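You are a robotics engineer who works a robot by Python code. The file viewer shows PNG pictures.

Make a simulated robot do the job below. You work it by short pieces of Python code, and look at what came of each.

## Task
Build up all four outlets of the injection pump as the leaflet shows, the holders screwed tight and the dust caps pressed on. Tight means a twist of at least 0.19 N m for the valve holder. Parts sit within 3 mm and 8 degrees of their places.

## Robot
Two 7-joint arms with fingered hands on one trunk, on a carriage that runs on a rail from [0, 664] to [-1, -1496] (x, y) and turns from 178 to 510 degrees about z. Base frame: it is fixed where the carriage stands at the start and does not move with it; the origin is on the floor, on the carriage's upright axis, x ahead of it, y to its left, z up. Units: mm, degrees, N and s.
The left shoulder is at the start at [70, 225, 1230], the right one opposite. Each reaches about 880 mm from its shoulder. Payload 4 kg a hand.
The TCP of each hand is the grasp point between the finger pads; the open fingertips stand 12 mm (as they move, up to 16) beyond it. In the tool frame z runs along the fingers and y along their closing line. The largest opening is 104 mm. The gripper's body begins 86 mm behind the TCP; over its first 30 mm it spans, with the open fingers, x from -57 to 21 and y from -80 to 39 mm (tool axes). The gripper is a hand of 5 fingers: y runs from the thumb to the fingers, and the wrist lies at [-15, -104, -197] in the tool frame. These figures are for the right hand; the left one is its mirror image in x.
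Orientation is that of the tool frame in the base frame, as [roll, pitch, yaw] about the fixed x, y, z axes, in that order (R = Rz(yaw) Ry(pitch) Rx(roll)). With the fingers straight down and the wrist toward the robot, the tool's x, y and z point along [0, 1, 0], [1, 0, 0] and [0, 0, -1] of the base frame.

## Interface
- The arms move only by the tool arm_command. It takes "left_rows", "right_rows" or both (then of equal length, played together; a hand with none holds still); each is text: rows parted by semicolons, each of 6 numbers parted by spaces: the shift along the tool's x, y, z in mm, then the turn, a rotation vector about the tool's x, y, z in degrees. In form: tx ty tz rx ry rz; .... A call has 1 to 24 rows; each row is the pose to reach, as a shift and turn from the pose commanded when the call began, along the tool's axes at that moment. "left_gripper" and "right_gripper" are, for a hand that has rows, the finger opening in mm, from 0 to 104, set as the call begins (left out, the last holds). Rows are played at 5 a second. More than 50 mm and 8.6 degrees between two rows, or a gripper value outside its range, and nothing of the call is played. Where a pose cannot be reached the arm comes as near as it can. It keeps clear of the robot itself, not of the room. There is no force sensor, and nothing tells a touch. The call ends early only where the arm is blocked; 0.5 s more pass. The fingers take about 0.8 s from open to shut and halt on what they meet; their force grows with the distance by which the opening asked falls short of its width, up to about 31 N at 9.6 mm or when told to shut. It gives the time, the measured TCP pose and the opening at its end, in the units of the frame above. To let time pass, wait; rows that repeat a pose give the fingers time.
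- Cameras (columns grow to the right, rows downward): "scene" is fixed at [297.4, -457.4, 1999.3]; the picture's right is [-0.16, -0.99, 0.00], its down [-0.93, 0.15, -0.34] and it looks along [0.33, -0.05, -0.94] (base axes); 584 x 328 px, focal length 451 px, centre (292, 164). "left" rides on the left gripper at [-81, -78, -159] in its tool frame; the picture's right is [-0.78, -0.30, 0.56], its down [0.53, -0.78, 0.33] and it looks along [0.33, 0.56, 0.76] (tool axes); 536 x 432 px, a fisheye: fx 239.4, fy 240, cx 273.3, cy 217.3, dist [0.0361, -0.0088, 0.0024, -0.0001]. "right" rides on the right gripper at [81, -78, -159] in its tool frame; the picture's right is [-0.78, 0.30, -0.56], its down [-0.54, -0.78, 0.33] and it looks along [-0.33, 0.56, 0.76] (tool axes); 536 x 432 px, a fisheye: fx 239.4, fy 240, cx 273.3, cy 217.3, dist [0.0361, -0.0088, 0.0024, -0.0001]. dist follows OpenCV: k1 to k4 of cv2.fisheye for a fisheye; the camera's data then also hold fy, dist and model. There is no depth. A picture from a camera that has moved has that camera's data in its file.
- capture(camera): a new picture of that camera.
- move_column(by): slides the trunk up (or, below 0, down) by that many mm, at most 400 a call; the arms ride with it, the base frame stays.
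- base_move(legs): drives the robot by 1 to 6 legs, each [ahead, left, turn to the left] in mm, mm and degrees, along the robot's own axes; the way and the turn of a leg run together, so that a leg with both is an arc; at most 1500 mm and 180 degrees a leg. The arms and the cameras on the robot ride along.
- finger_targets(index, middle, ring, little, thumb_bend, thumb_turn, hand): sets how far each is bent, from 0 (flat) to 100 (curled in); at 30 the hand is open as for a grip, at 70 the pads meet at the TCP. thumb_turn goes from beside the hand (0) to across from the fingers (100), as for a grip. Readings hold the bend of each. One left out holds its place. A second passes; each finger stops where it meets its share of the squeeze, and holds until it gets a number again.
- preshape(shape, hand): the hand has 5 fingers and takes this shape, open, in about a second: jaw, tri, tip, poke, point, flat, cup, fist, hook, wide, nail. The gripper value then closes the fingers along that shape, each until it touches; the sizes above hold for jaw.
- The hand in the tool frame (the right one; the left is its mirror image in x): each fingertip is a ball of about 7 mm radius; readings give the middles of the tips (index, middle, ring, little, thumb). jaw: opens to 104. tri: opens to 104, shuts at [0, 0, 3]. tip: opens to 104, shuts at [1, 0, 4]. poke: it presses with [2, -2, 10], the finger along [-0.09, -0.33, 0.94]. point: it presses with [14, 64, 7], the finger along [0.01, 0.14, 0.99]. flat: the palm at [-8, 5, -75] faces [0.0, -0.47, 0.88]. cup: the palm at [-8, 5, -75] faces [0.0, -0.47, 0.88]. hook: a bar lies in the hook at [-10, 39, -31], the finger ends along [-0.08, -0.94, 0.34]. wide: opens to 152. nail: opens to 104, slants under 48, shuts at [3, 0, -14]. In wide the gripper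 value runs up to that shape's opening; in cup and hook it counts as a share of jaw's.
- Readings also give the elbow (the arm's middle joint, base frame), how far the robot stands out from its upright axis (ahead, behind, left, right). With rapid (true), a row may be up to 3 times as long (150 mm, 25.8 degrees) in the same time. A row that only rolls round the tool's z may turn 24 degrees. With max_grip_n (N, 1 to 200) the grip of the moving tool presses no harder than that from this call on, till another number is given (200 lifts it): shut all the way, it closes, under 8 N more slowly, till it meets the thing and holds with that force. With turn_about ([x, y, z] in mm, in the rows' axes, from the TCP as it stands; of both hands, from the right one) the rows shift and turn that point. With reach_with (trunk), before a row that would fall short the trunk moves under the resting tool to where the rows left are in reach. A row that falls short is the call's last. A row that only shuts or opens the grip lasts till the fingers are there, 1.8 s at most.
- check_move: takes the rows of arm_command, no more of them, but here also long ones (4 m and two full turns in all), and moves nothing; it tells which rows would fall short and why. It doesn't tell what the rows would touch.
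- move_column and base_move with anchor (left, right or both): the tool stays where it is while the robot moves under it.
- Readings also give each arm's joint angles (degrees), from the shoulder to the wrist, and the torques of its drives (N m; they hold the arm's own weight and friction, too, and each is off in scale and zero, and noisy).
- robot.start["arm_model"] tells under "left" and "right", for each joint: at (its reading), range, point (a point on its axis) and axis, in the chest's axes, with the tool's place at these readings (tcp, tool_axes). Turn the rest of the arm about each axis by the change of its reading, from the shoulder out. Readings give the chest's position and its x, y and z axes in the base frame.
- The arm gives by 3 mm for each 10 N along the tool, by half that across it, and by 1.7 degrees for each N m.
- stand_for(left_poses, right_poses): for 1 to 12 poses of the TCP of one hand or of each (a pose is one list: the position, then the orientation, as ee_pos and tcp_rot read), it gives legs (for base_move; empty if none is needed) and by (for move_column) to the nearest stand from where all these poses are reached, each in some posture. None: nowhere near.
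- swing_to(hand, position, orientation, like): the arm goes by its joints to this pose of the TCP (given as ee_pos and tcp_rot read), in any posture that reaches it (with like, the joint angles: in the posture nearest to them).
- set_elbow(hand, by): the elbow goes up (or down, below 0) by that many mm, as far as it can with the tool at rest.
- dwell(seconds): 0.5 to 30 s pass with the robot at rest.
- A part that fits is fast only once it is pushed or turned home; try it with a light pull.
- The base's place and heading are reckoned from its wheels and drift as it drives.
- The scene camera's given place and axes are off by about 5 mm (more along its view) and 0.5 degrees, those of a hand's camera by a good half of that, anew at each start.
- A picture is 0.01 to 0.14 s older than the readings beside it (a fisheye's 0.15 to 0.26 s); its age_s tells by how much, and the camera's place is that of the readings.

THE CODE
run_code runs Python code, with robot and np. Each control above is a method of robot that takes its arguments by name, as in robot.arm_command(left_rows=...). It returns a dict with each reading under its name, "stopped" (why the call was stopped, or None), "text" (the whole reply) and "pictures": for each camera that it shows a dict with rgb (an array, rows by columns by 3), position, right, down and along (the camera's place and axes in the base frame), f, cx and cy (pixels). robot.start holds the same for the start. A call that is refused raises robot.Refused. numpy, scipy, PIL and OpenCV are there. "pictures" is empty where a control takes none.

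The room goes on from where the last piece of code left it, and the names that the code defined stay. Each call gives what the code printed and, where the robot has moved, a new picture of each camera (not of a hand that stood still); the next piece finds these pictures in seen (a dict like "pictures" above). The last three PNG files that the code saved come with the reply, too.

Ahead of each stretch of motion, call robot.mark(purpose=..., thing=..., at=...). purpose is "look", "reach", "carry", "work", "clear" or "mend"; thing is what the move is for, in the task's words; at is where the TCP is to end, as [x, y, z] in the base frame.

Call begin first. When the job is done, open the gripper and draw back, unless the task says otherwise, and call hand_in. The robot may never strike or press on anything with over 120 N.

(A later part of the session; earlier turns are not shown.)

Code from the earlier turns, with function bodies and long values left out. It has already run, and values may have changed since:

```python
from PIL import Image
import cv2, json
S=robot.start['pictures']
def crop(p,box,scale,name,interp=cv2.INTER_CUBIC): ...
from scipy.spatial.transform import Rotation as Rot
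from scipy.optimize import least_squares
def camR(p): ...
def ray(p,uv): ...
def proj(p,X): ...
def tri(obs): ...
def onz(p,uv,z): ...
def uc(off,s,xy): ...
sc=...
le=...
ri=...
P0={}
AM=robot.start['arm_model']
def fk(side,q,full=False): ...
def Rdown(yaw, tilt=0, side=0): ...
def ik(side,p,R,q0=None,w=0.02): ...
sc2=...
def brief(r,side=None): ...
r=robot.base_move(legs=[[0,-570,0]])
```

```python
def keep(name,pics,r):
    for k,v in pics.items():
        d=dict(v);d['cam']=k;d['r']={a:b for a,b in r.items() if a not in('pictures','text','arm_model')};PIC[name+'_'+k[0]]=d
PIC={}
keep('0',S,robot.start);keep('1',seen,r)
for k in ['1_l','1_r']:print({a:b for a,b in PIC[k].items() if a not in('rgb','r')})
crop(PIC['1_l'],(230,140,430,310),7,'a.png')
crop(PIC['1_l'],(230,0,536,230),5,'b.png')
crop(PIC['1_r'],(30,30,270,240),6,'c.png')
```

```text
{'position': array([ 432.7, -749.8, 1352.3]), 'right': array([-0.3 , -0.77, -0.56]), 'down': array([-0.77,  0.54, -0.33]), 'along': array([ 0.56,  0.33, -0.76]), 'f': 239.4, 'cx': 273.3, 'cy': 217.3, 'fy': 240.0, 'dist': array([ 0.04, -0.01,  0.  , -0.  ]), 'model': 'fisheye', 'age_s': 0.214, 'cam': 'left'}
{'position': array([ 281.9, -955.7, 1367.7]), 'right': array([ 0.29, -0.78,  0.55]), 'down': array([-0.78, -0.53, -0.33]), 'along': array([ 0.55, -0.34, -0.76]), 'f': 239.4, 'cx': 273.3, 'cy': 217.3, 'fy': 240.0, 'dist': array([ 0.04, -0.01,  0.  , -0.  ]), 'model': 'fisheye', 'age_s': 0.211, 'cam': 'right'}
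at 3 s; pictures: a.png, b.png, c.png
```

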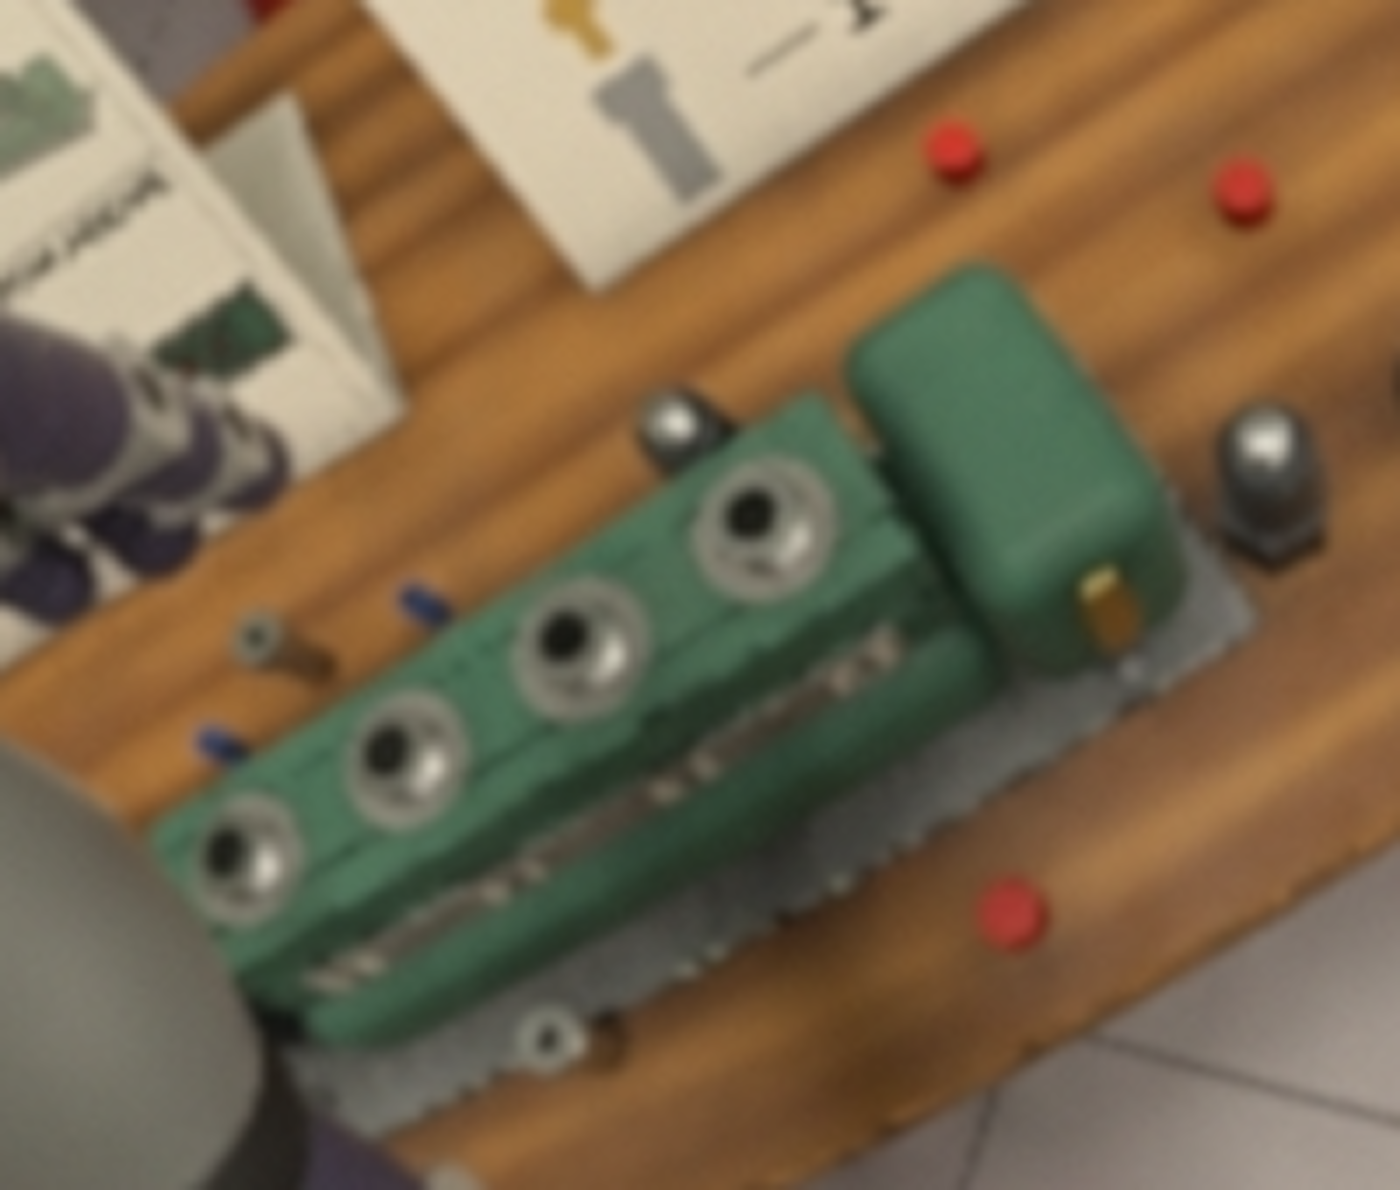

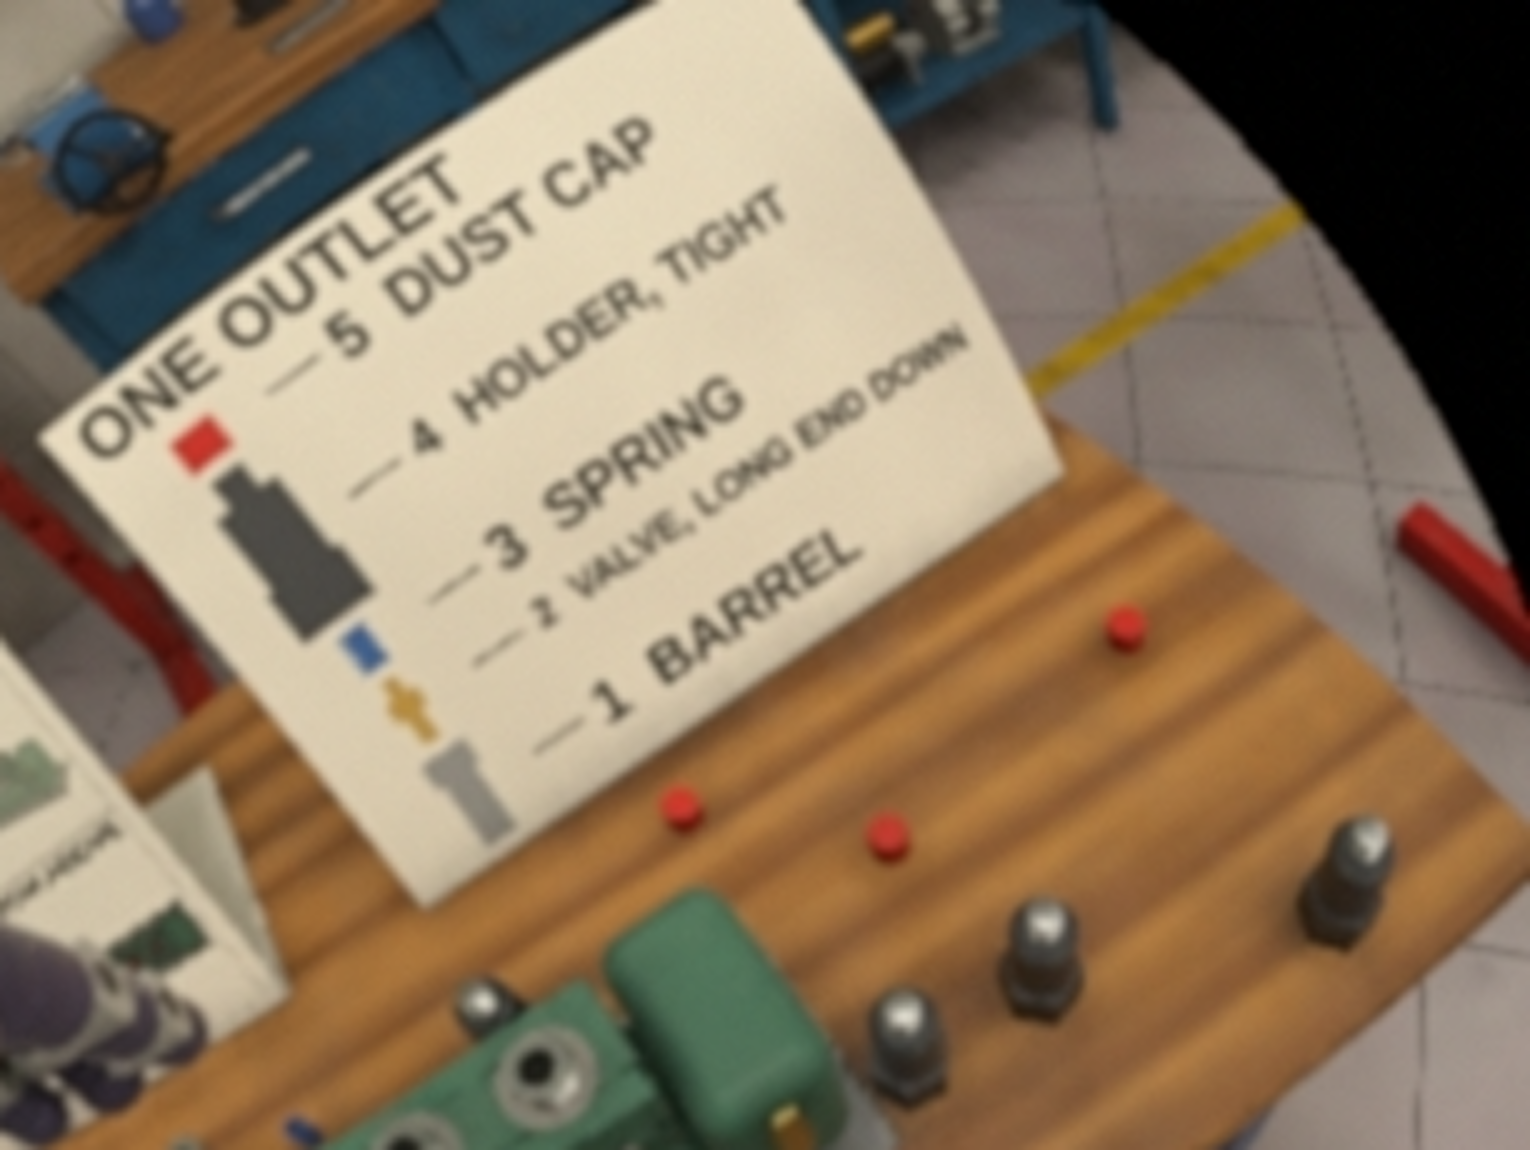

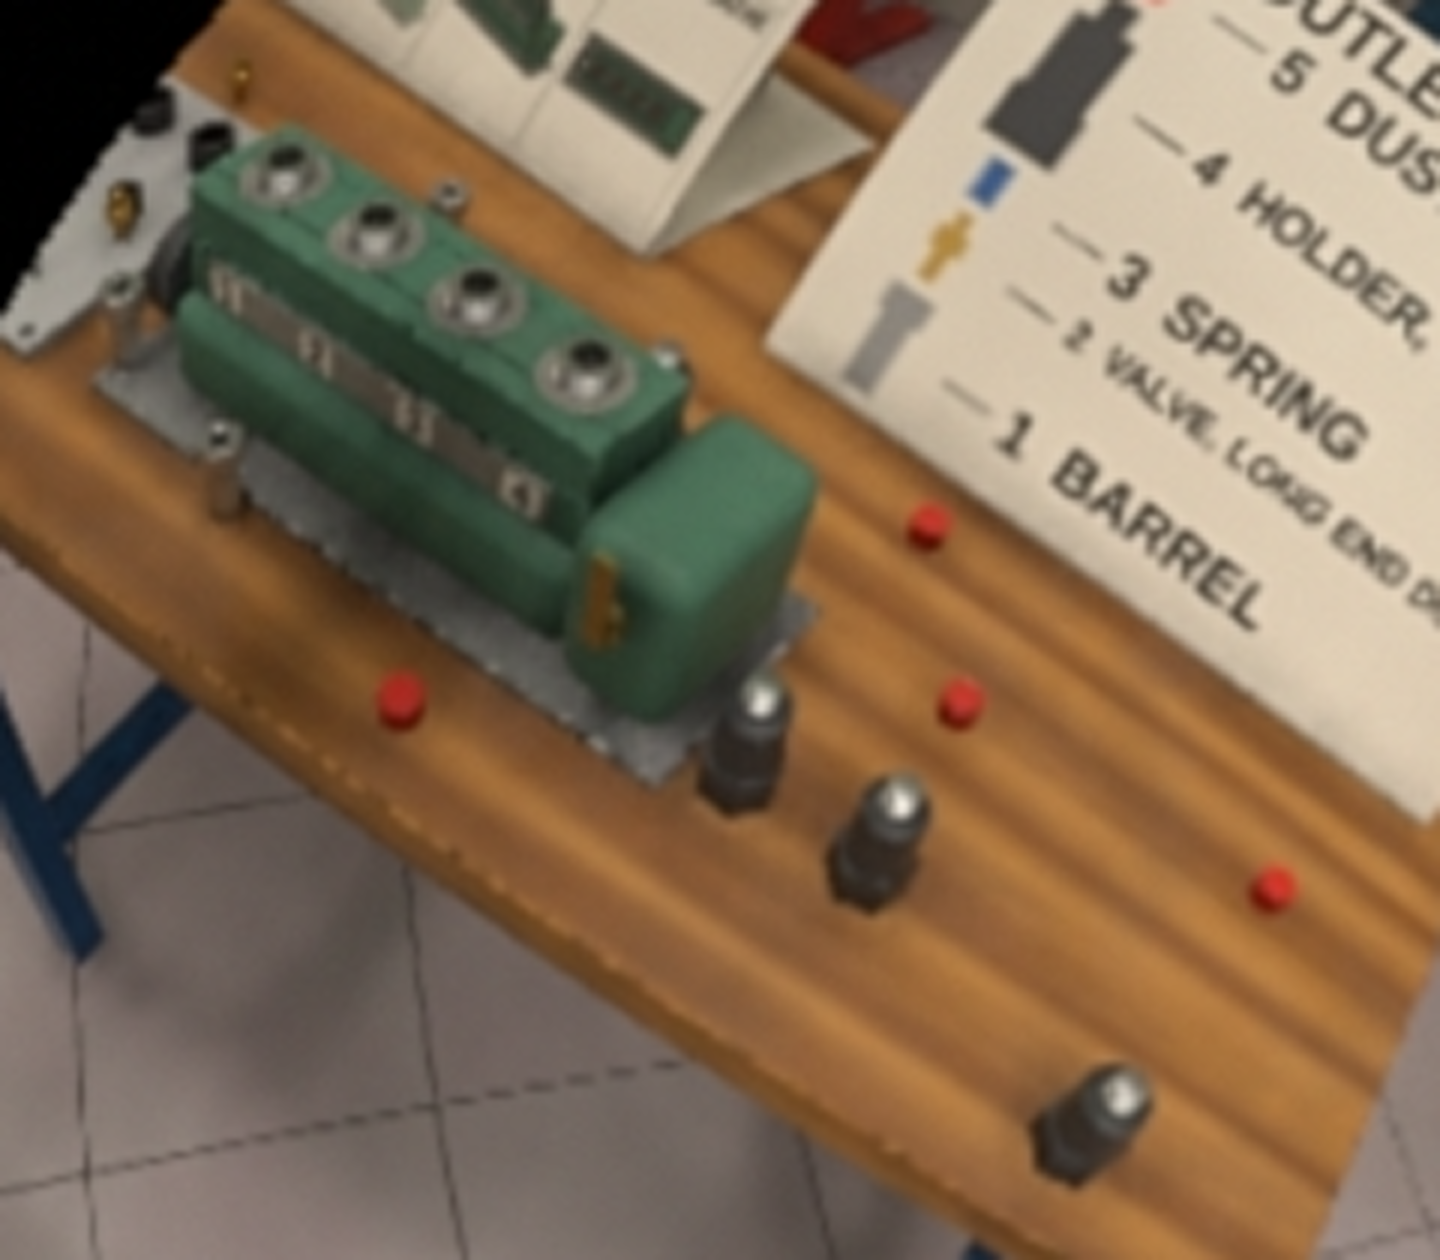

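```python
OBS=[]  # (pic,name,uv,sigma)
def add(pic,off,s,d,sig=0.4):
    global OBS
    for k,xy in d.items():
        OBS=[o for o in OBS if not(o[0]==pic and o[1]==k)]
        OBS.append((pic,k,uc(off,s,xy),sig*(2.5 if k[0] in 'VS' and len(k)==2 else 1)))
add('0_s',(140,130),7,dict(sc,PNL=(915,591),PFL=(872,291)))
add('0_l',(330,60),5,dict(le,PNL=(800,567),PFL=(624,384),C1BR=(631,118),C2BL=(736,54)))
add('0_r',(90,70),5,dict(ri,PNL=(620,713),C1BL=(453,116),C1BR=(970,537)))
add('0_s',(320,100),6,{k:v[2] for k,v in sc2.items() if k not in('P1','P2')})
add('0_s',(320,100),6,dict(C2BL=(111,117),C2BR=(991,11),PNR=(493,567)))
add('0_s',(120,0),6,dict(C1BL=(206,797),C1BR=(1122,735)))
add('0_s',(330,0),7,dict(C2TL=(62,98)))
add('1_l',(230,140),7,dict(P1=(225,852),P2=(386,752),P3=(563,637),P4=(749,515),B=(256,637),D=(548,1040),K1=(953,149),K2=(1243,190),K4=(1011,912),H1=(668,421),H2=(1264,437),C1BR=(405,413),C1K=(291,91),C2BL=(597,297),PNR=(1258,621),S3=(224,746),S4=(425,606)))
add('1_l',(230,0),5,dict(K3=(1127,626),H3=(1046,918),H4=(1371,836),C2TL=(38,437),C2BR=(1065,473)))
add('1_r',(30,30),6,dict(P1=(287,155),P2=(378,214),P3=(481,282),P4=(591,352),B=(450,194),C=(122,288),D=(223,436),K1=(930,522),K2=(962,700),K3=(1275,885),K4=(401,695),H2=(762,693),H3=(902,796),H4=(1124,1092),C1BR=(646,257),C1K=(873,145),C2BL=(765,346),C2BR=(1428,822),PNR=(656,786),PNL=(92,383),T3=(20,356),V1=(240,76),V2=(123,203)))
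def corr(p,c,extra=None,drift=None):
    q=dict(p);R=camR(p);pos=np.array(p['position'],float)
    pos=pos+R@c[:3];R=R@Rot.from_rotvec(np.radians(c[3:6])).as_matrix()
    if extra is not None:
        pos=pos+extra[:3];R=Rot.from_rotvec(np.radians(extra[3:6])).as_matrix()@R
    if drift is not None:
        D=Rot.from_euler('z',drift[2],degrees=True).as_matrix();pos=D@pos+np.array([drift[0],drift[1],0]);R=D@R
    q['position']=pos;q['right'],q['down'],q['along']=R.T
    return q
CAL={'left':np.zeros(6),'right':np.zeros(6),'scene':np.zeros(6)};PT=dict(P0);CP={}
EXTRA=[]
def ba(verbose=True):
    global PT
    pics=sorted({o[0] for o in OBS});cnt={}
    for o in OBS:cnt[o[1]]=cnt.get(o[1],0)+1
    names=[k for k in cnt if cnt[k]>1]
    for k in names:
        if k not in PT:PT[k]=tri([(CP.get(o[0],PIC[o[0]]),o[2]) for o in OBS if o[1]==k])[0]
    ni={k:i for i,k in enumerate(names)}
    by={p:[o for o in OBS if o[0]==p and o[1] in ni] for p in pics}
    by={p:(np.array([ni[o[1]] for o in v]),np.array([o[2] for o in v]),np.array([o[3] for o in v])) for p,v in by.items() if v}
    pics=list(by)
    n0=21+6*len(pics)
    x0=np.concatenate([CAL['left'],CAL['right'],CAL['scene'],np.zeros(3+6*len(pics))]+[PT[k] for k in names])
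    def cams(x):
        C={'left':x[:6],'right':x[6:12],'scene':x[12:18]};out={}
        for i,p in enumerate(pics):
            c=PIC[p]['cam']
            out[p]=corr(PIC[p],C[c],None if c=='scene' else x[21+6*i:27+6*i],x[18:21] if p.startswith('0_') else None)
        return C,out
    def f(x):
        C,cp=cams(x);X=x[n0:].reshape(-1,3);res=[]
        for p in pics:
            i,uv,sg=by[p];e=((proj(cp[p],X[i])-uv)/sg[:,None]).ravel()
            res.append(np.sign(e)*np.sqrt(2*4*(np.sqrt(1+e*e/4)-1)))
        res+=[x[:6]/[2,2,3,.3,.3,.3],x[6:12]/[2,2,3,.3,.3,.3],x[12:18]/[5,5,10,.5,.5,.5],x[18:21]/[4,6,.4],(x[21:n0].reshape(-1,6)/[.7,.7,.7,.1,.1,.1]).ravel()]
        D={k:X[i] for k,i in ni.items()}
        for g in EXTRA:res.append(np.atleast_1d(g(D,C)))
        return np.concatenate(res)
    r=least_squares(f,x0,x_scale='jac',max_nfev=30)
    C,cp=cams(r.x);CAL.update(C);CP.update(cp);X=r.x[n0:].reshape(-1,3)
    cov=np.linalg.inv(r.jac.T@r.jac);sd=np.sqrt(np.diag(cov))
    for k,i in ni.items():PT[k]=X[i]
    if verbose:
        for j,k in enumerate(C):print(k,C[k],'+-',sd[6*j:6*j+6])
        print('drift',r.x[18:21])
        for j,p in enumerate(pics):
            i,uv,sg=by[p];e=proj(cp[p],X[i])-uv
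            print(p,'rms %.2f'%np.sqrt((e**2).mean()),r.x[21+6*j:27+6*j],[(names[a],np.round(b,1).tolist()) for a,b,s in zip(i,e,sg) if np.abs(b).max()>2.5*s])
        if verbose>1:
            for k,i in ni.items():print(k,X[i],sd[n0+3*i:n0+3*i+3])
def samez(keys,s=0.3):
    def g(D,C):
        z=np.array([D[k][2] for k in keys if k in D]);return (z-z.mean())/s
    return g
EXTRA=[samez(['P1','P2','P3','P4'],.1),samez(['T1','T2','T3','T4']),samez(['K1','K2','K3','K4']),samez(['H1','H2','H3','H4']),samez(['A','B','D'],.1),samez(['PNL','PFL','PNR'],.7),samez(['C1BL','C1BR','C2BL','C2BR'],1)]
ba(2)
```

```text
left [ 0.05  0.98 -0.5   0.07  0.12  0.14] +- [1.7  1.62 2.26 0.19 0.17 0.17]
right [-0.03 -0.45  0.22  0.39  0.02  0.05] +- [1.64 1.7  2.11 0.19 0.17 0.17]
scene [ 3.48 -3.79  1.91 -0.1   0.35 -0.02] +- [3.05 3.58 4.83 0.21 0.15 0.2 ]
drift [ 1.06 -1.57 -0.05]
0_l rms 0.19 [-0.25 -0.12  0.02 -0.04  0.06 -0.  ] []
0_r rms 0.20 [ 0.22  0.18  0.07  0.06 -0.02 -0.01] []
0_s rms 0.15 [-0. -0. -0.  0. -0.  0.] []
1_l rms 0.17 [ 0.14  0.17 -0.04  0.03 -0.05 -0.02] []
1_r rms 0.28 [-0.18 -0.15 -0.07 -0.05 -0.02  0.03] []
A [ 783.4  -209.68  895.93] [4.66 5.46 4.46]
B [ 745.66 -520.69  895.92] [4.14 3.45 4.46]
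C [ 592.17 -463.76  904.48] [3.26 3.62 4.46]
D [ 566.04 -565.96  895.94] [3.01 3.02 4.46]
P1 [ 634.52 -529.04  978.77] [3.3  3.25 3.86]
P2 [ 633.59 -586.92  978.78] [3.26 2.92 3.86]
V1 [ 763.1  -329.71  870.41] [5.08 4.82 5.96]
V2 [ 641.98 -389.09  881.93] [4.04 4.3  5.54]
V3 [ 529.1  -272.54  871.31] [3.8  4.94 7.24]
V4 [ 524.13 -395.02  871.46] [3.59 4.27 6.86]
S1 [ 681.51 -213.12  874.81] [5.36 5.54 7.83]
S2 [ 635.01 -250.88  875.06] [4.76 5.19 7.51]
S3 [ 735.8  -474.95  863.1 ] [4.64 3.95 5.75]
S4 [ 737.8  -572.14  863.33] [4.66 3.55 5.98]
T1 [ 744.23 -175.2   862.3 ] [4.54 5.67 4.81]
T2 [ 743.35 -415.31  862.38] [4.31 4.09 4.8 ]
T3 [ 563.66 -415.12  862.28] [3.22 3.91 4.79]
T4 [ 564.1  -175.72  862.29] [3.55 5.5  4.8 ]
PNL [ 574.35 -456.75  857.88] [3.24 3.66 4.77]
PFL [ 693.07 -457.21  857.73] [3.95 3.8  4.82]
C1BR [ 818.42 -594.26  857.33] [4.68 3.17 4.97]
C2BL [ 812.1  -682.06  857.39] [4.65 2.78 5.  ]
C1BL [ 852.2  -173.97  857.69] [5.27 5.89 5.08]
P3 [ 633.66 -645.77  978.77] [3.23 2.59 3.86]
P4 [ 633.58 -703.7   978.78] [3.21 2.32 3.86]
H1 [ 711.39 -688.56  914.65] [3.92 2.56 4.43]
H2 [ 599.23 -829.03  914.64] [3.15 2.   4.43]
H3 [ 596.25 -896.3   914.64] [3.16 2.03 4.43]
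H4 [  542.84 -1025.24   914.66] [2.93 2.43 4.43]
K1 [ 768.32 -816.07  863.87] [4.39 2.34 4.86]
K2 [ 691.01 -883.48  863.86] [3.84 2.22 4.86]
K3 [  705.91 -1047.65   863.86] [4.06 2.82 4.86]
K4 [ 538.81 -700.25  863.9 ] [2.88 2.35 4.86]
C2BR [  802.56 -1103.     857.87] [4.82 3.35 5.07]
PNR [ 573.84 -805.76  857.8 ] [3.09 2.08 4.81]
C2TL [ 963.41 -685.13 1119.44] [5.52 2.92 3.66]
C1K [1002.63 -611.77  860.46] [10.22  4.49  8.3 ]
at 3 s; pictures: none, as the robot has not moved
```

```python
def rect(p,O,U,V,ur,vr,res,interp=cv2.INTER_CUBIC):
    u=np.arange(ur[0],ur[1],res);v=np.arange(vr[0],vr[1],res)
    X=np.asarray(O)+u[None,:,None]*np.asarray(U)+v[:,None,None]*np.asarray(V)
    m=proj(p,X).astype(np.float32)
    return cv2.remap(p['rgb'],m[...,0],m[...,1],interp)
U=PT['C2BR']-PT['C2BL'];U/=np.linalg.norm(U);V=PT['C2BL']-PT['C2TL'];L=np.linalg.norm(V);V-=U*(U@V);V/=np.linalg.norm(V)
print(L)
ims=[rect(CP[k],PT['C2TL'],U,V,(10,90),(30,305),0.2) for k in ['0_s','1_l','1_r']]
im=np.hstack(ims).copy()
for y in range(0,im.shape[0],50):
    cv2.line(im,(0,y),(12,y),(255,0,0),1);cv2.putText(im,str(int(30+y*.2)),(14,y+5),0,.4,(255,0,0))
Image.fromarray(im).save('a.png')
g=np.mean([i.astype(float) for i in ims[:2]],0)
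for y in range(0,g.shape[0],10):
    row=ims[0][y,:,:].astype(float);bg=np.median(np.vstack([row[:30],row[-30:]]),0)
    d=np.linalg.norm(row-bg,axis=1);mx=np.percentile(d,95)
    if mx>25: print('%.0f:%.1f'%(30+y*.2,np.clip(d/mx,0,1)[d>0.25*mx].sum()*.2),end=' ')
```

```text
302.6117453441932
30:21.4 32:23.8 34:13.2 38:14.1 40:17.4 42:19.4 44:22.5 46:24.2 48:23.5 50:23.8 52:23.9 54:23.8 56:23.4 58:22.9 60:17.0 62:18.6 64:10.3 66:9.4 68:12.8 70:16.2 72:17.0 74:16.7 76:16.6 78:16.4 80:17.4 82:19.9 84:29.8 86:29.9 88:32.3 90:32.6 92:32.6 94:32.8 96:32.7 98:32.8 100:32.9 102:33.2 104:33.6 106:33.4 108:33.0 110:33.0 112:33.3 114:32.7 116:33.0 118:33.2 120:33.5 122:34.0 124:36.4 126:38.8 128:35.6 130:39.4 132:40.7 134:40.4 136:40.7 138:41.1 140:41.6 142:41.6 144:41.6 146:41.4 148:41.3 150:40.6 152:39.7 154:37.0 156:22.3 158:25.9 160:11.9 162:11.7 164:12.7 166:13.0 168:13.8 170:13.7 172:13.0 174:13.4 176:12.4 178:12.2 180:13.3 182:12.6 184:12.3 186:13.9 188:10.1 190:10.1 192:7.6 194:7.9 196:8.3 198:8.1 200:9.1 202:9.7 204:15.5 206:16.7 208:17.5 210:17.6 212:17.6 214:17.2 216:9.9 218:9.0 220:8.4 222:8.4 224:8.5 226:8.4 228:8.6 230:8.7 232:7.9 236:14.0 238:13.7 240:22.5 242:24.5 244:24.7 246:25.2 248:25.6 250:22.9 252:24.4 254:19.2 256:17.7 258:17.0 260:17.0 262:16.9 264:16.7 266:16.8 268:16.6 270:16.4 272:16.6 274:16.8 276:16.8 278:17.0 280:17.0 282:17.2 284:17.5 286:17.8 288:18.1 290:17.3 292:17.8 294:14.9 296:23.9 298:26.9 300:42.7 302:24.7 304:36.8
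at 3 s; pictures: a.png
```

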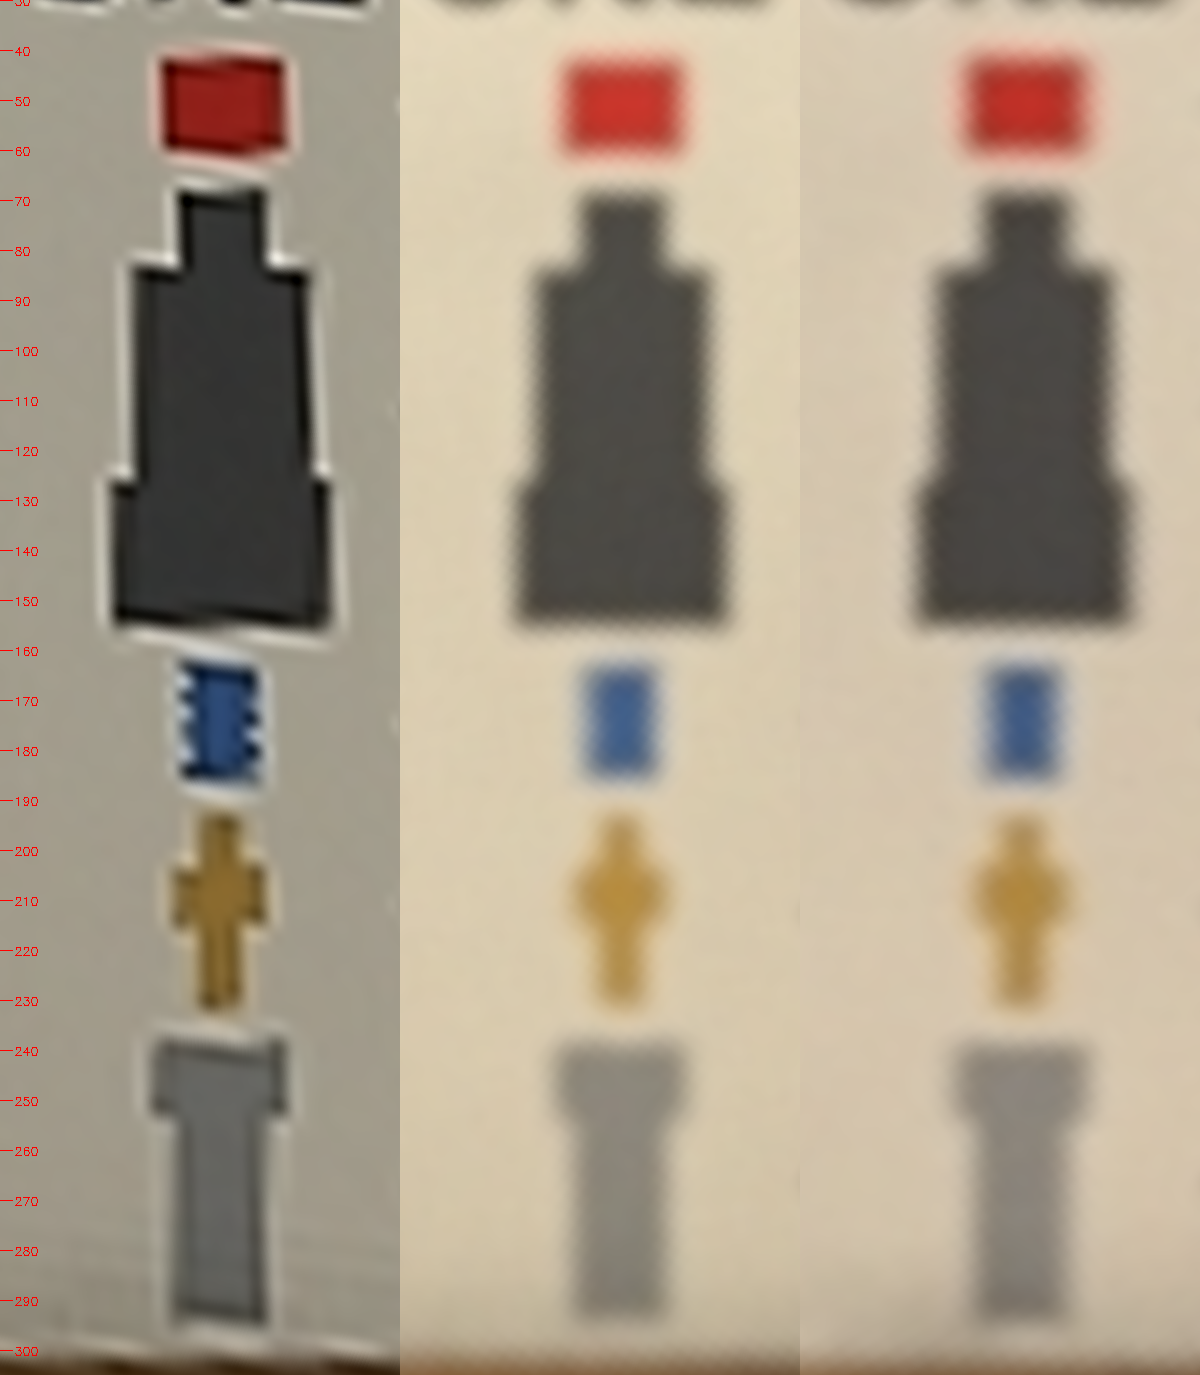

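```python
robot.mark(purpose='reach',thing='barrel',at=[783,-210,892])
r=robot.preshape(shape='tip',hand='left');print(r['text'])
```

```text
time: 4.0
left_ee_pos: [510.2, -666.4, 1193.2]
left_tcp_rot: [180.0, 0.0, 89.5]
left_gripper_width: 103.2
left_shape: tip
left_bend: [31.0, 92.0, 93.0, 93.0, 30.0, 97.0]
left_fingertips: [[0.2, 57.7, 3.2], [9.3, -3.1, -46.9], [24.7, -7.3, -52.3], [37.0, -8.7, -56.7], [0.6, -59.2, 1.6]]
left_joint angles: [91.6, -0.2, -63.7, 93.1, 52.5, -113.2, 76.8]
left_joint torques: [16.35, -1.31, 7.84, -0.73, -0.52, 0.34, 0.03]
left_elbow: [411.1, -363.8, 1244.2]
right_ee_pos: [359.9, -1034.9, 1210.0]
right_tcp_rot: [179.9, 0.2, 89.4]
right_gripper_width: 103.7
right_shape: jaw
right_bend: [30.0, 30.0, 30.0, 30.0, 30.0, 97.0]
right_fingertips: [[5.7, 57.3, 2.5], [-11.1, 59.0, 4.4], [-28.3, 59.0, 0.3], [-42.5, 57.0, -19.2], [-0.2, -59.4, 2.2]]
right_joint angles: [-2.0, 74.2, 53.4, 120.2, 85.7, -107.5, 18.0]
right_joint torques: [4.2, 13.85, 4.92, -0.3, -0.2, 0.71, 0.06]
right_elbow: [74.4, -1122.6, 1147.6]
trunk travel left (down, up): [-725.0, 215.0]
robot x, y, heading: [-0.6, -560.6, -0.7]
stands out: [579.0, 228.0, 1451.0, 1151.0]
chest position: [-0.7, -566.2, 1229.8]
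chest axes: [[1.0, -0.0087, 0.0001], [0.0087, 1.0, -0.0003], [-0.0001, 0.0003, 1.0]]
at 4 s; pictures: scene
```

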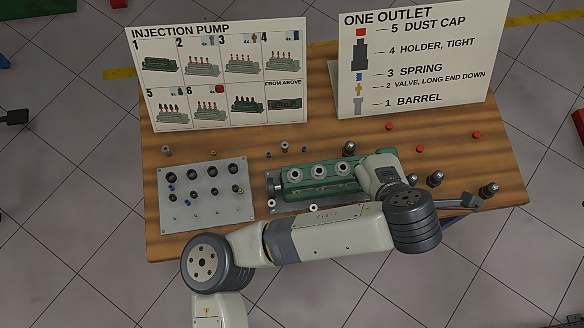

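```python
def cap(name,cams=('left',)):
    for c in cams:
        r=robot.capture(camera=c);keep(name,r['pictures'],r)
    return r
r=cap('2',('left','right','scene'));brief(r)
for c in 'lr':
    a=PIC['1_'+c];b=PIC['2_'+c];print(a['position'],b['position'])
    g=lambda p:cv2.cvtColor(p['rgb'],cv2.COLOR_RGB2GRAY)
    pts=np.array([o[2] for o in OBS if o[0]=='1_'+c],np.float32)
    q,st,_=cv2.calcOpticalFlowPyrLK(g(a),g(b),pts,None,winSize=(15,15),maxLevel=1)
    print(np.median(q-pts,0))
    names=[o[1] for o in OBS if o[0]=='1_'+c]
    print(np.median(proj(b,np.array([PT[k] for k in names]))-proj(a,np.array([PT[k] for k in names])),0))
crop(PIC['2_l'],(100,130,400,400),4,'a.png')
crop(PIC['2_s'],(320,130,500,270),6,'b.png')
```

```text
Traceback (most recent call last):
  File "code10", line 6, in <module>
    r=cap('2',('left','right','scene'));brief(r)
                                        ~~~~~^^^
  File "code5", line 6, in brief
    print(s,r[s+'_ee_pos'],r[s+'_tcp_rot'],'w',r[s+'_gripper_width'],'q',r[s+'_joint angles'])
            ~^^^^^^^^^^^^^
KeyError: 'left_ee_pos'
at 4 s; pictures: none, as the robot has not moved
```

```python
print(r['text'],r.keys())
for c in 'lr':
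    a=PIC['1_'+c];b=PIC['2_'+c];print(a['position'],b['position'])
    g=lambda p:cv2.cvtColor(p['rgb'],cv2.COLOR_RGB2GRAY)
    pts=np.array([o[2] for o in OBS if o[0]=='1_'+c],np.float32)
    q,st,_=cv2.calcOpticalFlowPyrLK(g(a),g(b),pts,None,winSize=(15,15),maxLevel=1)
    print(np.median(q-pts,0))
    names=[o[1] for o in OBS if o[0]=='1_'+c]
    print(np.median(proj(b,np.array([PT[k] for k in names]))-proj(a,np.array([PT[k] for k in names])),0))
crop(PIC['2_l'],(100,130,400,400),4,'a.png')
crop(PIC['2_s'],(320,130,500,270),6,'b.png')
```

```text
taken dict_keys(['stopped', 'text', 'taken', 'pictures'])
[ 432.7 -749.8 1352.3] [ 431.5 -747.1 1354.7]
[-1.48  1.13]
[ 1.32 -0.1 ]
[ 281.9 -955.7 1367.7] [ 281.2 -951.  1370.1]
[-1.13 -0.8 ]
[0.3  0.68]
at 4 s; pictures: a.png, b.png
```

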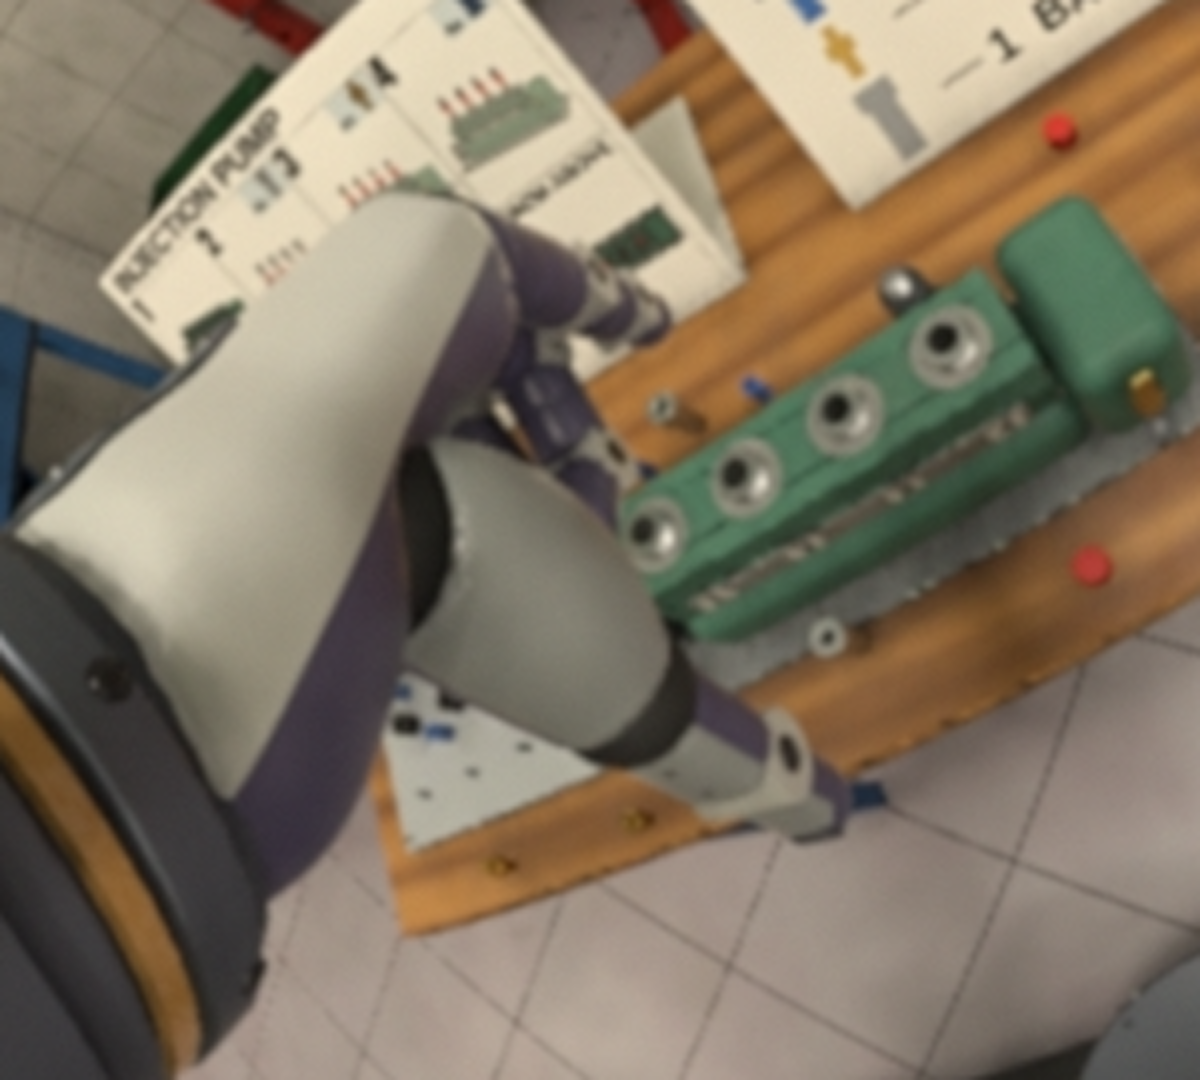

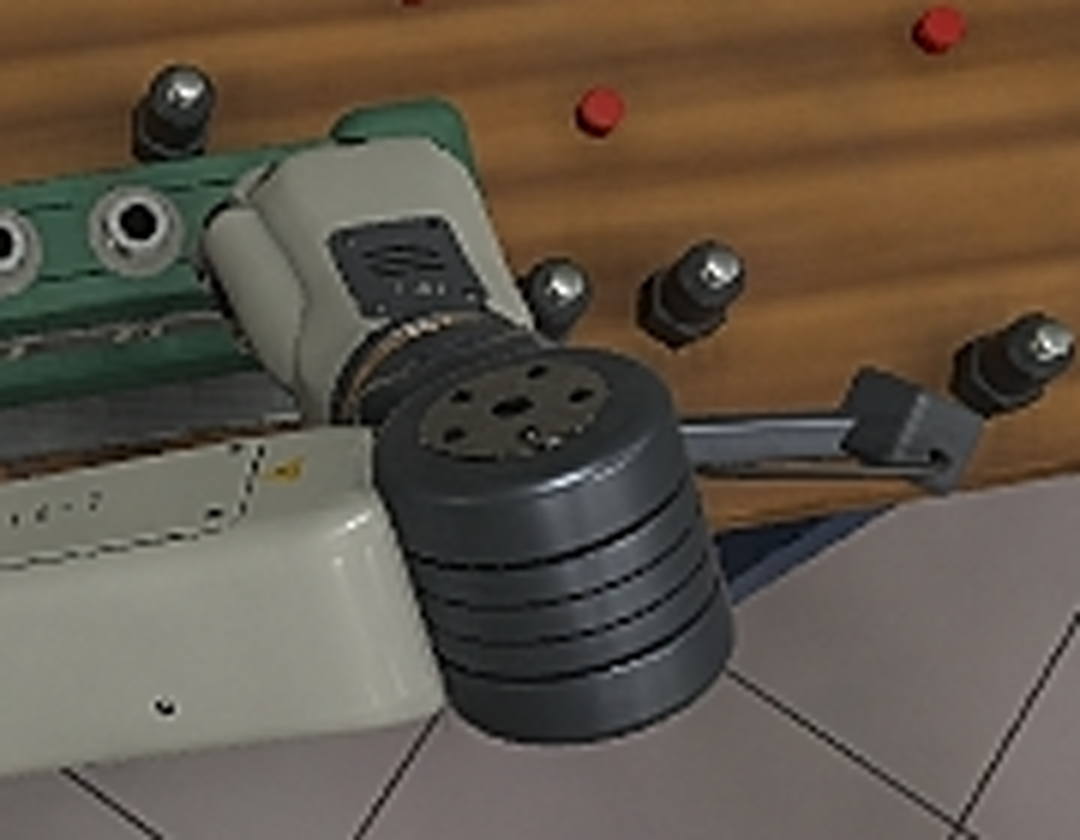

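```python
r=cap('3',('left','right','scene'))
for c in 'lr':
    a=PIC['1_'+c];b=PIC['3_'+c];print(PIC['2_'+c]['position'],b['position'])
    ob=[o for o in OBS if o[0]=='1_'+c]
    pts=np.array([o[2] for o in ob],np.float32)
    q,st,_=cv2.calcOpticalFlowPyrLK(g(a),g(b),pts,None,winSize=(11,11),maxLevel=1)
    print(np.median(q-pts,0),np.abs(q-pts-np.median(q-pts,0)).max(0))
    OBS=[o for o in OBS if o[0]!='1_'+c]+[('3_'+c,o[1],qq.astype(float),o[3]) for o,qq in zip(ob,q) if not(c=='l' and o[1]=='S3')]
ba(2)
```

```text
[ 431.5 -747.1 1354.7] [ 431.5 -747.1 1354.7]
[-1.4   1.02] [1.28 0.63]
[ 281.2 -951.  1370.1] [ 281.2 -951.  1370.1]
[-1.08 -0.72] [0.89 0.75]
left [ 0.11  0.73 -0.51  0.05  0.29  0.14] +- [1.7  1.61 2.26 0.19 0.17 0.17]
right [ 0.17 -0.36  0.14  0.45  0.03  0.  ] +- [1.64 1.7  2.11 0.19 0.17 0.17]
scene [ 1.32 -2.29  4.26 -0.07  0.44 -0.06] +- [3.04 3.57 4.82 0.21 0.15 0.2 ]
drift [ 0.97  0.9  -0.03]
0_l rms 0.20 [-0.27 -0.1   0.19 -0.04  0.04  0.01] []
0_r rms 0.20 [ 0.26  0.14  0.08  0.05 -0.02 -0.03] []
0_s rms 0.17 [-0.  0.  0. -0. -0.  0.] []
3_l rms 0.24 [ 0.18  0.12 -0.21  0.02 -0.02 -0.03] [('PNR', [1.0, -0.2])]
3_r rms 0.30 [-0.21 -0.14 -0.06 -0.04 -0.02  0.05] []
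A [ 780.17 -208.14  899.56] [4.66 5.46 4.46]
B [ 742.7  -517.15  899.55] [4.13 3.46 4.46]
C [ 590.68 -460.79  907.68] [3.26 3.63 4.46]
D [ 564.66 -562.28  899.56] [3.02 3.03 4.46]
P1 [ 632.46 -525.23  982.34] [3.3  3.26 3.85]
P2 [ 631.59 -582.91  982.34] [3.26 2.93 3.86]
V1 [ 759.94 -327.36  874.89] [5.07 4.82 5.94]
V2 [ 640.09 -386.53  884.97] [4.03 4.31 5.51]
V3 [ 527.94 -270.7   874.32] [3.79 4.95 7.2 ]
V4 [ 522.99 -392.51  874.78] [3.58 4.27 6.83]
S1 [ 679.21 -211.59  878.18] [5.33 5.54 7.78]
S2 [ 633.11 -249.12  878.32] [4.73 5.19 7.46]
S3 [ 732.44 -471.29  868.26] [5.31 4.19 7.1 ]
S4 [ 734.77 -567.98  867.94] [4.65 3.56 5.95]
T1 [ 741.69 -173.84  865.37] [4.54 5.67 4.81]
T2 [ 741.11 -412.61  865.45] [4.31 4.1  4.8 ]
T3 [ 562.55 -412.64  865.33] [3.22 3.92 4.79]
T4 [ 562.67 -174.43  865.35] [3.55 5.51 4.8 ]
PNL [ 572.96 -453.76  861.5 ] [3.24 3.67 4.78]
PFL [ 690.94 -454.3   861.18] [3.95 3.81 4.83]
C1BR [ 815.89 -590.64  860.82] [4.68 3.18 4.97]
C2BL [ 809.26 -677.59  861.36] [4.65 2.78 4.99]
C1BL [ 848.73 -172.61  861.38] [5.27 5.89 5.08]
P3 [ 631.73 -641.27  982.34] [3.23 2.6  3.86]
P4 [ 631.76 -699.19  982.35] [3.21 2.32 3.86]
H1 [ 708.79 -684.2   919.25] [3.91 2.57 4.43]
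H2 [ 597.62 -823.75  919.26] [3.15 2.01 4.42]
H3 [ 594.47 -890.84  919.25] [3.15 2.03 4.42]
H4 [  541.62 -1019.08   919.28] [2.93 2.42 4.42]
K1 [ 765.77 -811.14  868.85] [4.39 2.34 4.85]
K2 [ 688.93 -877.95  868.84] [3.84 2.21 4.85]
K3 [  703.82 -1041.12   868.85] [4.05 2.81 4.85]
K4 [ 537.47 -695.99  868.86] [2.88 2.36 4.84]
C2BR [  800.92 -1097.33   861.57] [4.82 3.34 5.07]
PNR [ 572.7  -800.61  861.06] [3.1  2.11 4.82]
C2TL [ 959.53 -680.36 1122.57] [5.51 2.93 3.65]
C1K [ 998.11 -606.81  865.44] [10.26  4.53  8.33]
at 4 s; pictures: none, as the robot has not moved
```

```python
CH=np.array([-0.7,-566.2,1230]);CR=Rot.from_euler('z',-0.5,degrees=True).as_matrix()
def reach(side,p,R,dz=0,q0=None):
    best=None
    for s in ([q0] if q0 is not None else [[60,20,-40,70,40,-70,40],[40,25,0,70,0,-60,0],[40,40,40,70,-40,-70,-40]]):
        q,e=ik(side,CR.T@(np.array(p)-CH-[0,0,dz]),CR.T@R,q0=s)
        if best is None or e<best[1]-0.5:best=(q,e)
    return best
for dz in [0,-70,-140]:
    print('dz',dz)
    for k,yaw in [('A',0),('A',-30),('B',-60),('B',-90),('C',-60),('C',60),('D',-90),('D',60),('V1',0),('V3',0),('S3',-60),('S4',-75),('P1',0),('P4',0),('P4',-45)]:
        q,e=reach('left',PT[k]+[0,0,50 if k[0]=='P' else 0],Rdown(yaw),dz);print(k,yaw,'%.0f'%e,np.round(q))
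def topview(p,z,xr,yr,res=0.4,grid=20):
    im=rect(p,[0,0,z],[0,-1,0],[-1,0,0],(-yr[1],-yr[0]),(-xr[1],-xr[0]),res).copy()
    for x in range(int(np.ceil(xr[0]/grid)*grid),xr[1],grid):
        v=int((xr[1]-x)/res);cv2.line(im,(0,v),(10,v),(255,255,0),1);cv2.putText(im,str(x),(12,v+4),0,.4,(255,255,0))
    for y in range(int(np.ceil(yr[0]/grid)*grid),yr[1],grid):
        u=int((yr[1]-y)/res);cv2.line(im,(u,0),(u,10),(255,255,0),1);cv2.putText(im,str(y),(u-16,22),0,.35,(255,255,0))
    return im
Image.fromarray(topview(CP['0_s'],910,(500,800),(-860,-400))).save('a.png')
```

```text
dz 0
A 0 0 [ 63.  27. -40.  38.  46. -54.   1.]
A -30 6 [ 75.  19. -29.   7.  64. -56. -57.]
B -60 0 [ 67.   1. -35.  27.  60. -65. -52.]
B -90 28 [ 76.  -3. -41.   7.  77. -72. -89.]
C -60 0 [ 47.  32. -46.  90.  66. -70. -22.]
C 60 0 [  67.   18.  -79.   85.   36. -112.  119.]
D -90 0 [ 50.  16. -47.  78.  72. -80. -48.]
D 60 0 [  71.    4.  -88.   77.   44. -112.  129.]
V1 0 0 [ 57.  23. -47.  54.  36. -58.  22.]
V3 0 0 [ 28.  60. -42. 113.  35. -64.  47.]
S3 -60 0 [ 62.   7. -35.  33.  63. -65. -54.]
S4 -75 15 [ 73.  -8. -39.   7.  71. -61. -74.]
P1 0 0 [ 63.  16. -52.  92.  30. -96.  51.]
P4 0 0 [ 69.  -9. -59.  68.  23. -93.  58.]
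P4 -45 0 [ 69.  -2. -55.  69.  47. -76.  11.]
dz -70
A 0 0 [ 67.  29. -40.  45.  46. -63.   4.]
A -30 0 [ 77.  21. -27.  15.  59. -65. -49.]
B -60 0 [ 70.   4. -37.  36.  61. -72. -44.]
B -90 21 [ 82.  -3. -48.   7.  84. -78. -85.]
C -60 0 [ 52.  32. -43.  93.  68. -78. -17.]
C 60 0 [  81.   19.  -88.   89.   52. -112.  124.]
D -90 0 [ 55.  16. -44.  82.  75. -86. -42.]
D 60 0 [  84.    4.  -93.   81.   59. -112.  133.]
V1 0 0 [ 62.  25. -45.  60.  38. -67.  23.]
V3 0 0 [ 34.  62. -39. 118.  43. -73.  46.]
S3 -60 0 [ 65.  10. -37.  42.  64. -72. -46.]
S4 -75 5 [ 79.  -8. -35.   7.  68. -68. -70.]
P1 0 0 [  70.   14.  -50.   91.   34. -102.   50.]
P4 0 0 [ 77. -11. -56.  66.  27. -98.  56.]
P4 -45 0 [ 76.  -3. -51.  67.  50. -82.  11.]
dz -140
A 0 0 [ 73.  30. -39.  46.  46. -70.   4.]
A -30 0 [ 82.  23. -29.  20.  58. -72. -44.]
B -60 0 [ 76.   5. -36.  38.  62. -78. -40.]
B -90 19 [ 88.  -3. -42.   7.  79. -84. -82.]
C -60 0 [ 59.  30. -40.  94.  71. -85. -14.]
C 60 0 [  94.   20.  -92.   89.   64. -112.  125.]
D -90 0 [ 61.  15. -42.  83.  77. -92. -37.]
D 60 0 [  96.    4.  -96.   82.   70. -112.  133.]
V1 0 0 [ 67.  26. -44.  62.  40. -74.  22.]
V3 0 0 [ 41.  62. -35. 120.  50. -82.  44.]
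S3 -60 0 [ 70.  11. -37.  46.  64. -78. -41.]
S4 -75 1 [ 84.  -8. -27.   8.  59. -75. -66.]
P1 0 0 [  79.   12.  -48.   87.   39. -107.   48.]
P4 0 0 [  85.  -13.  -53.   62.   31. -101.   54.]
P4 -45 0 [ 83.  -6. -48.  63.  53. -87.  10.]
at 4 s; pictures: a.png
```

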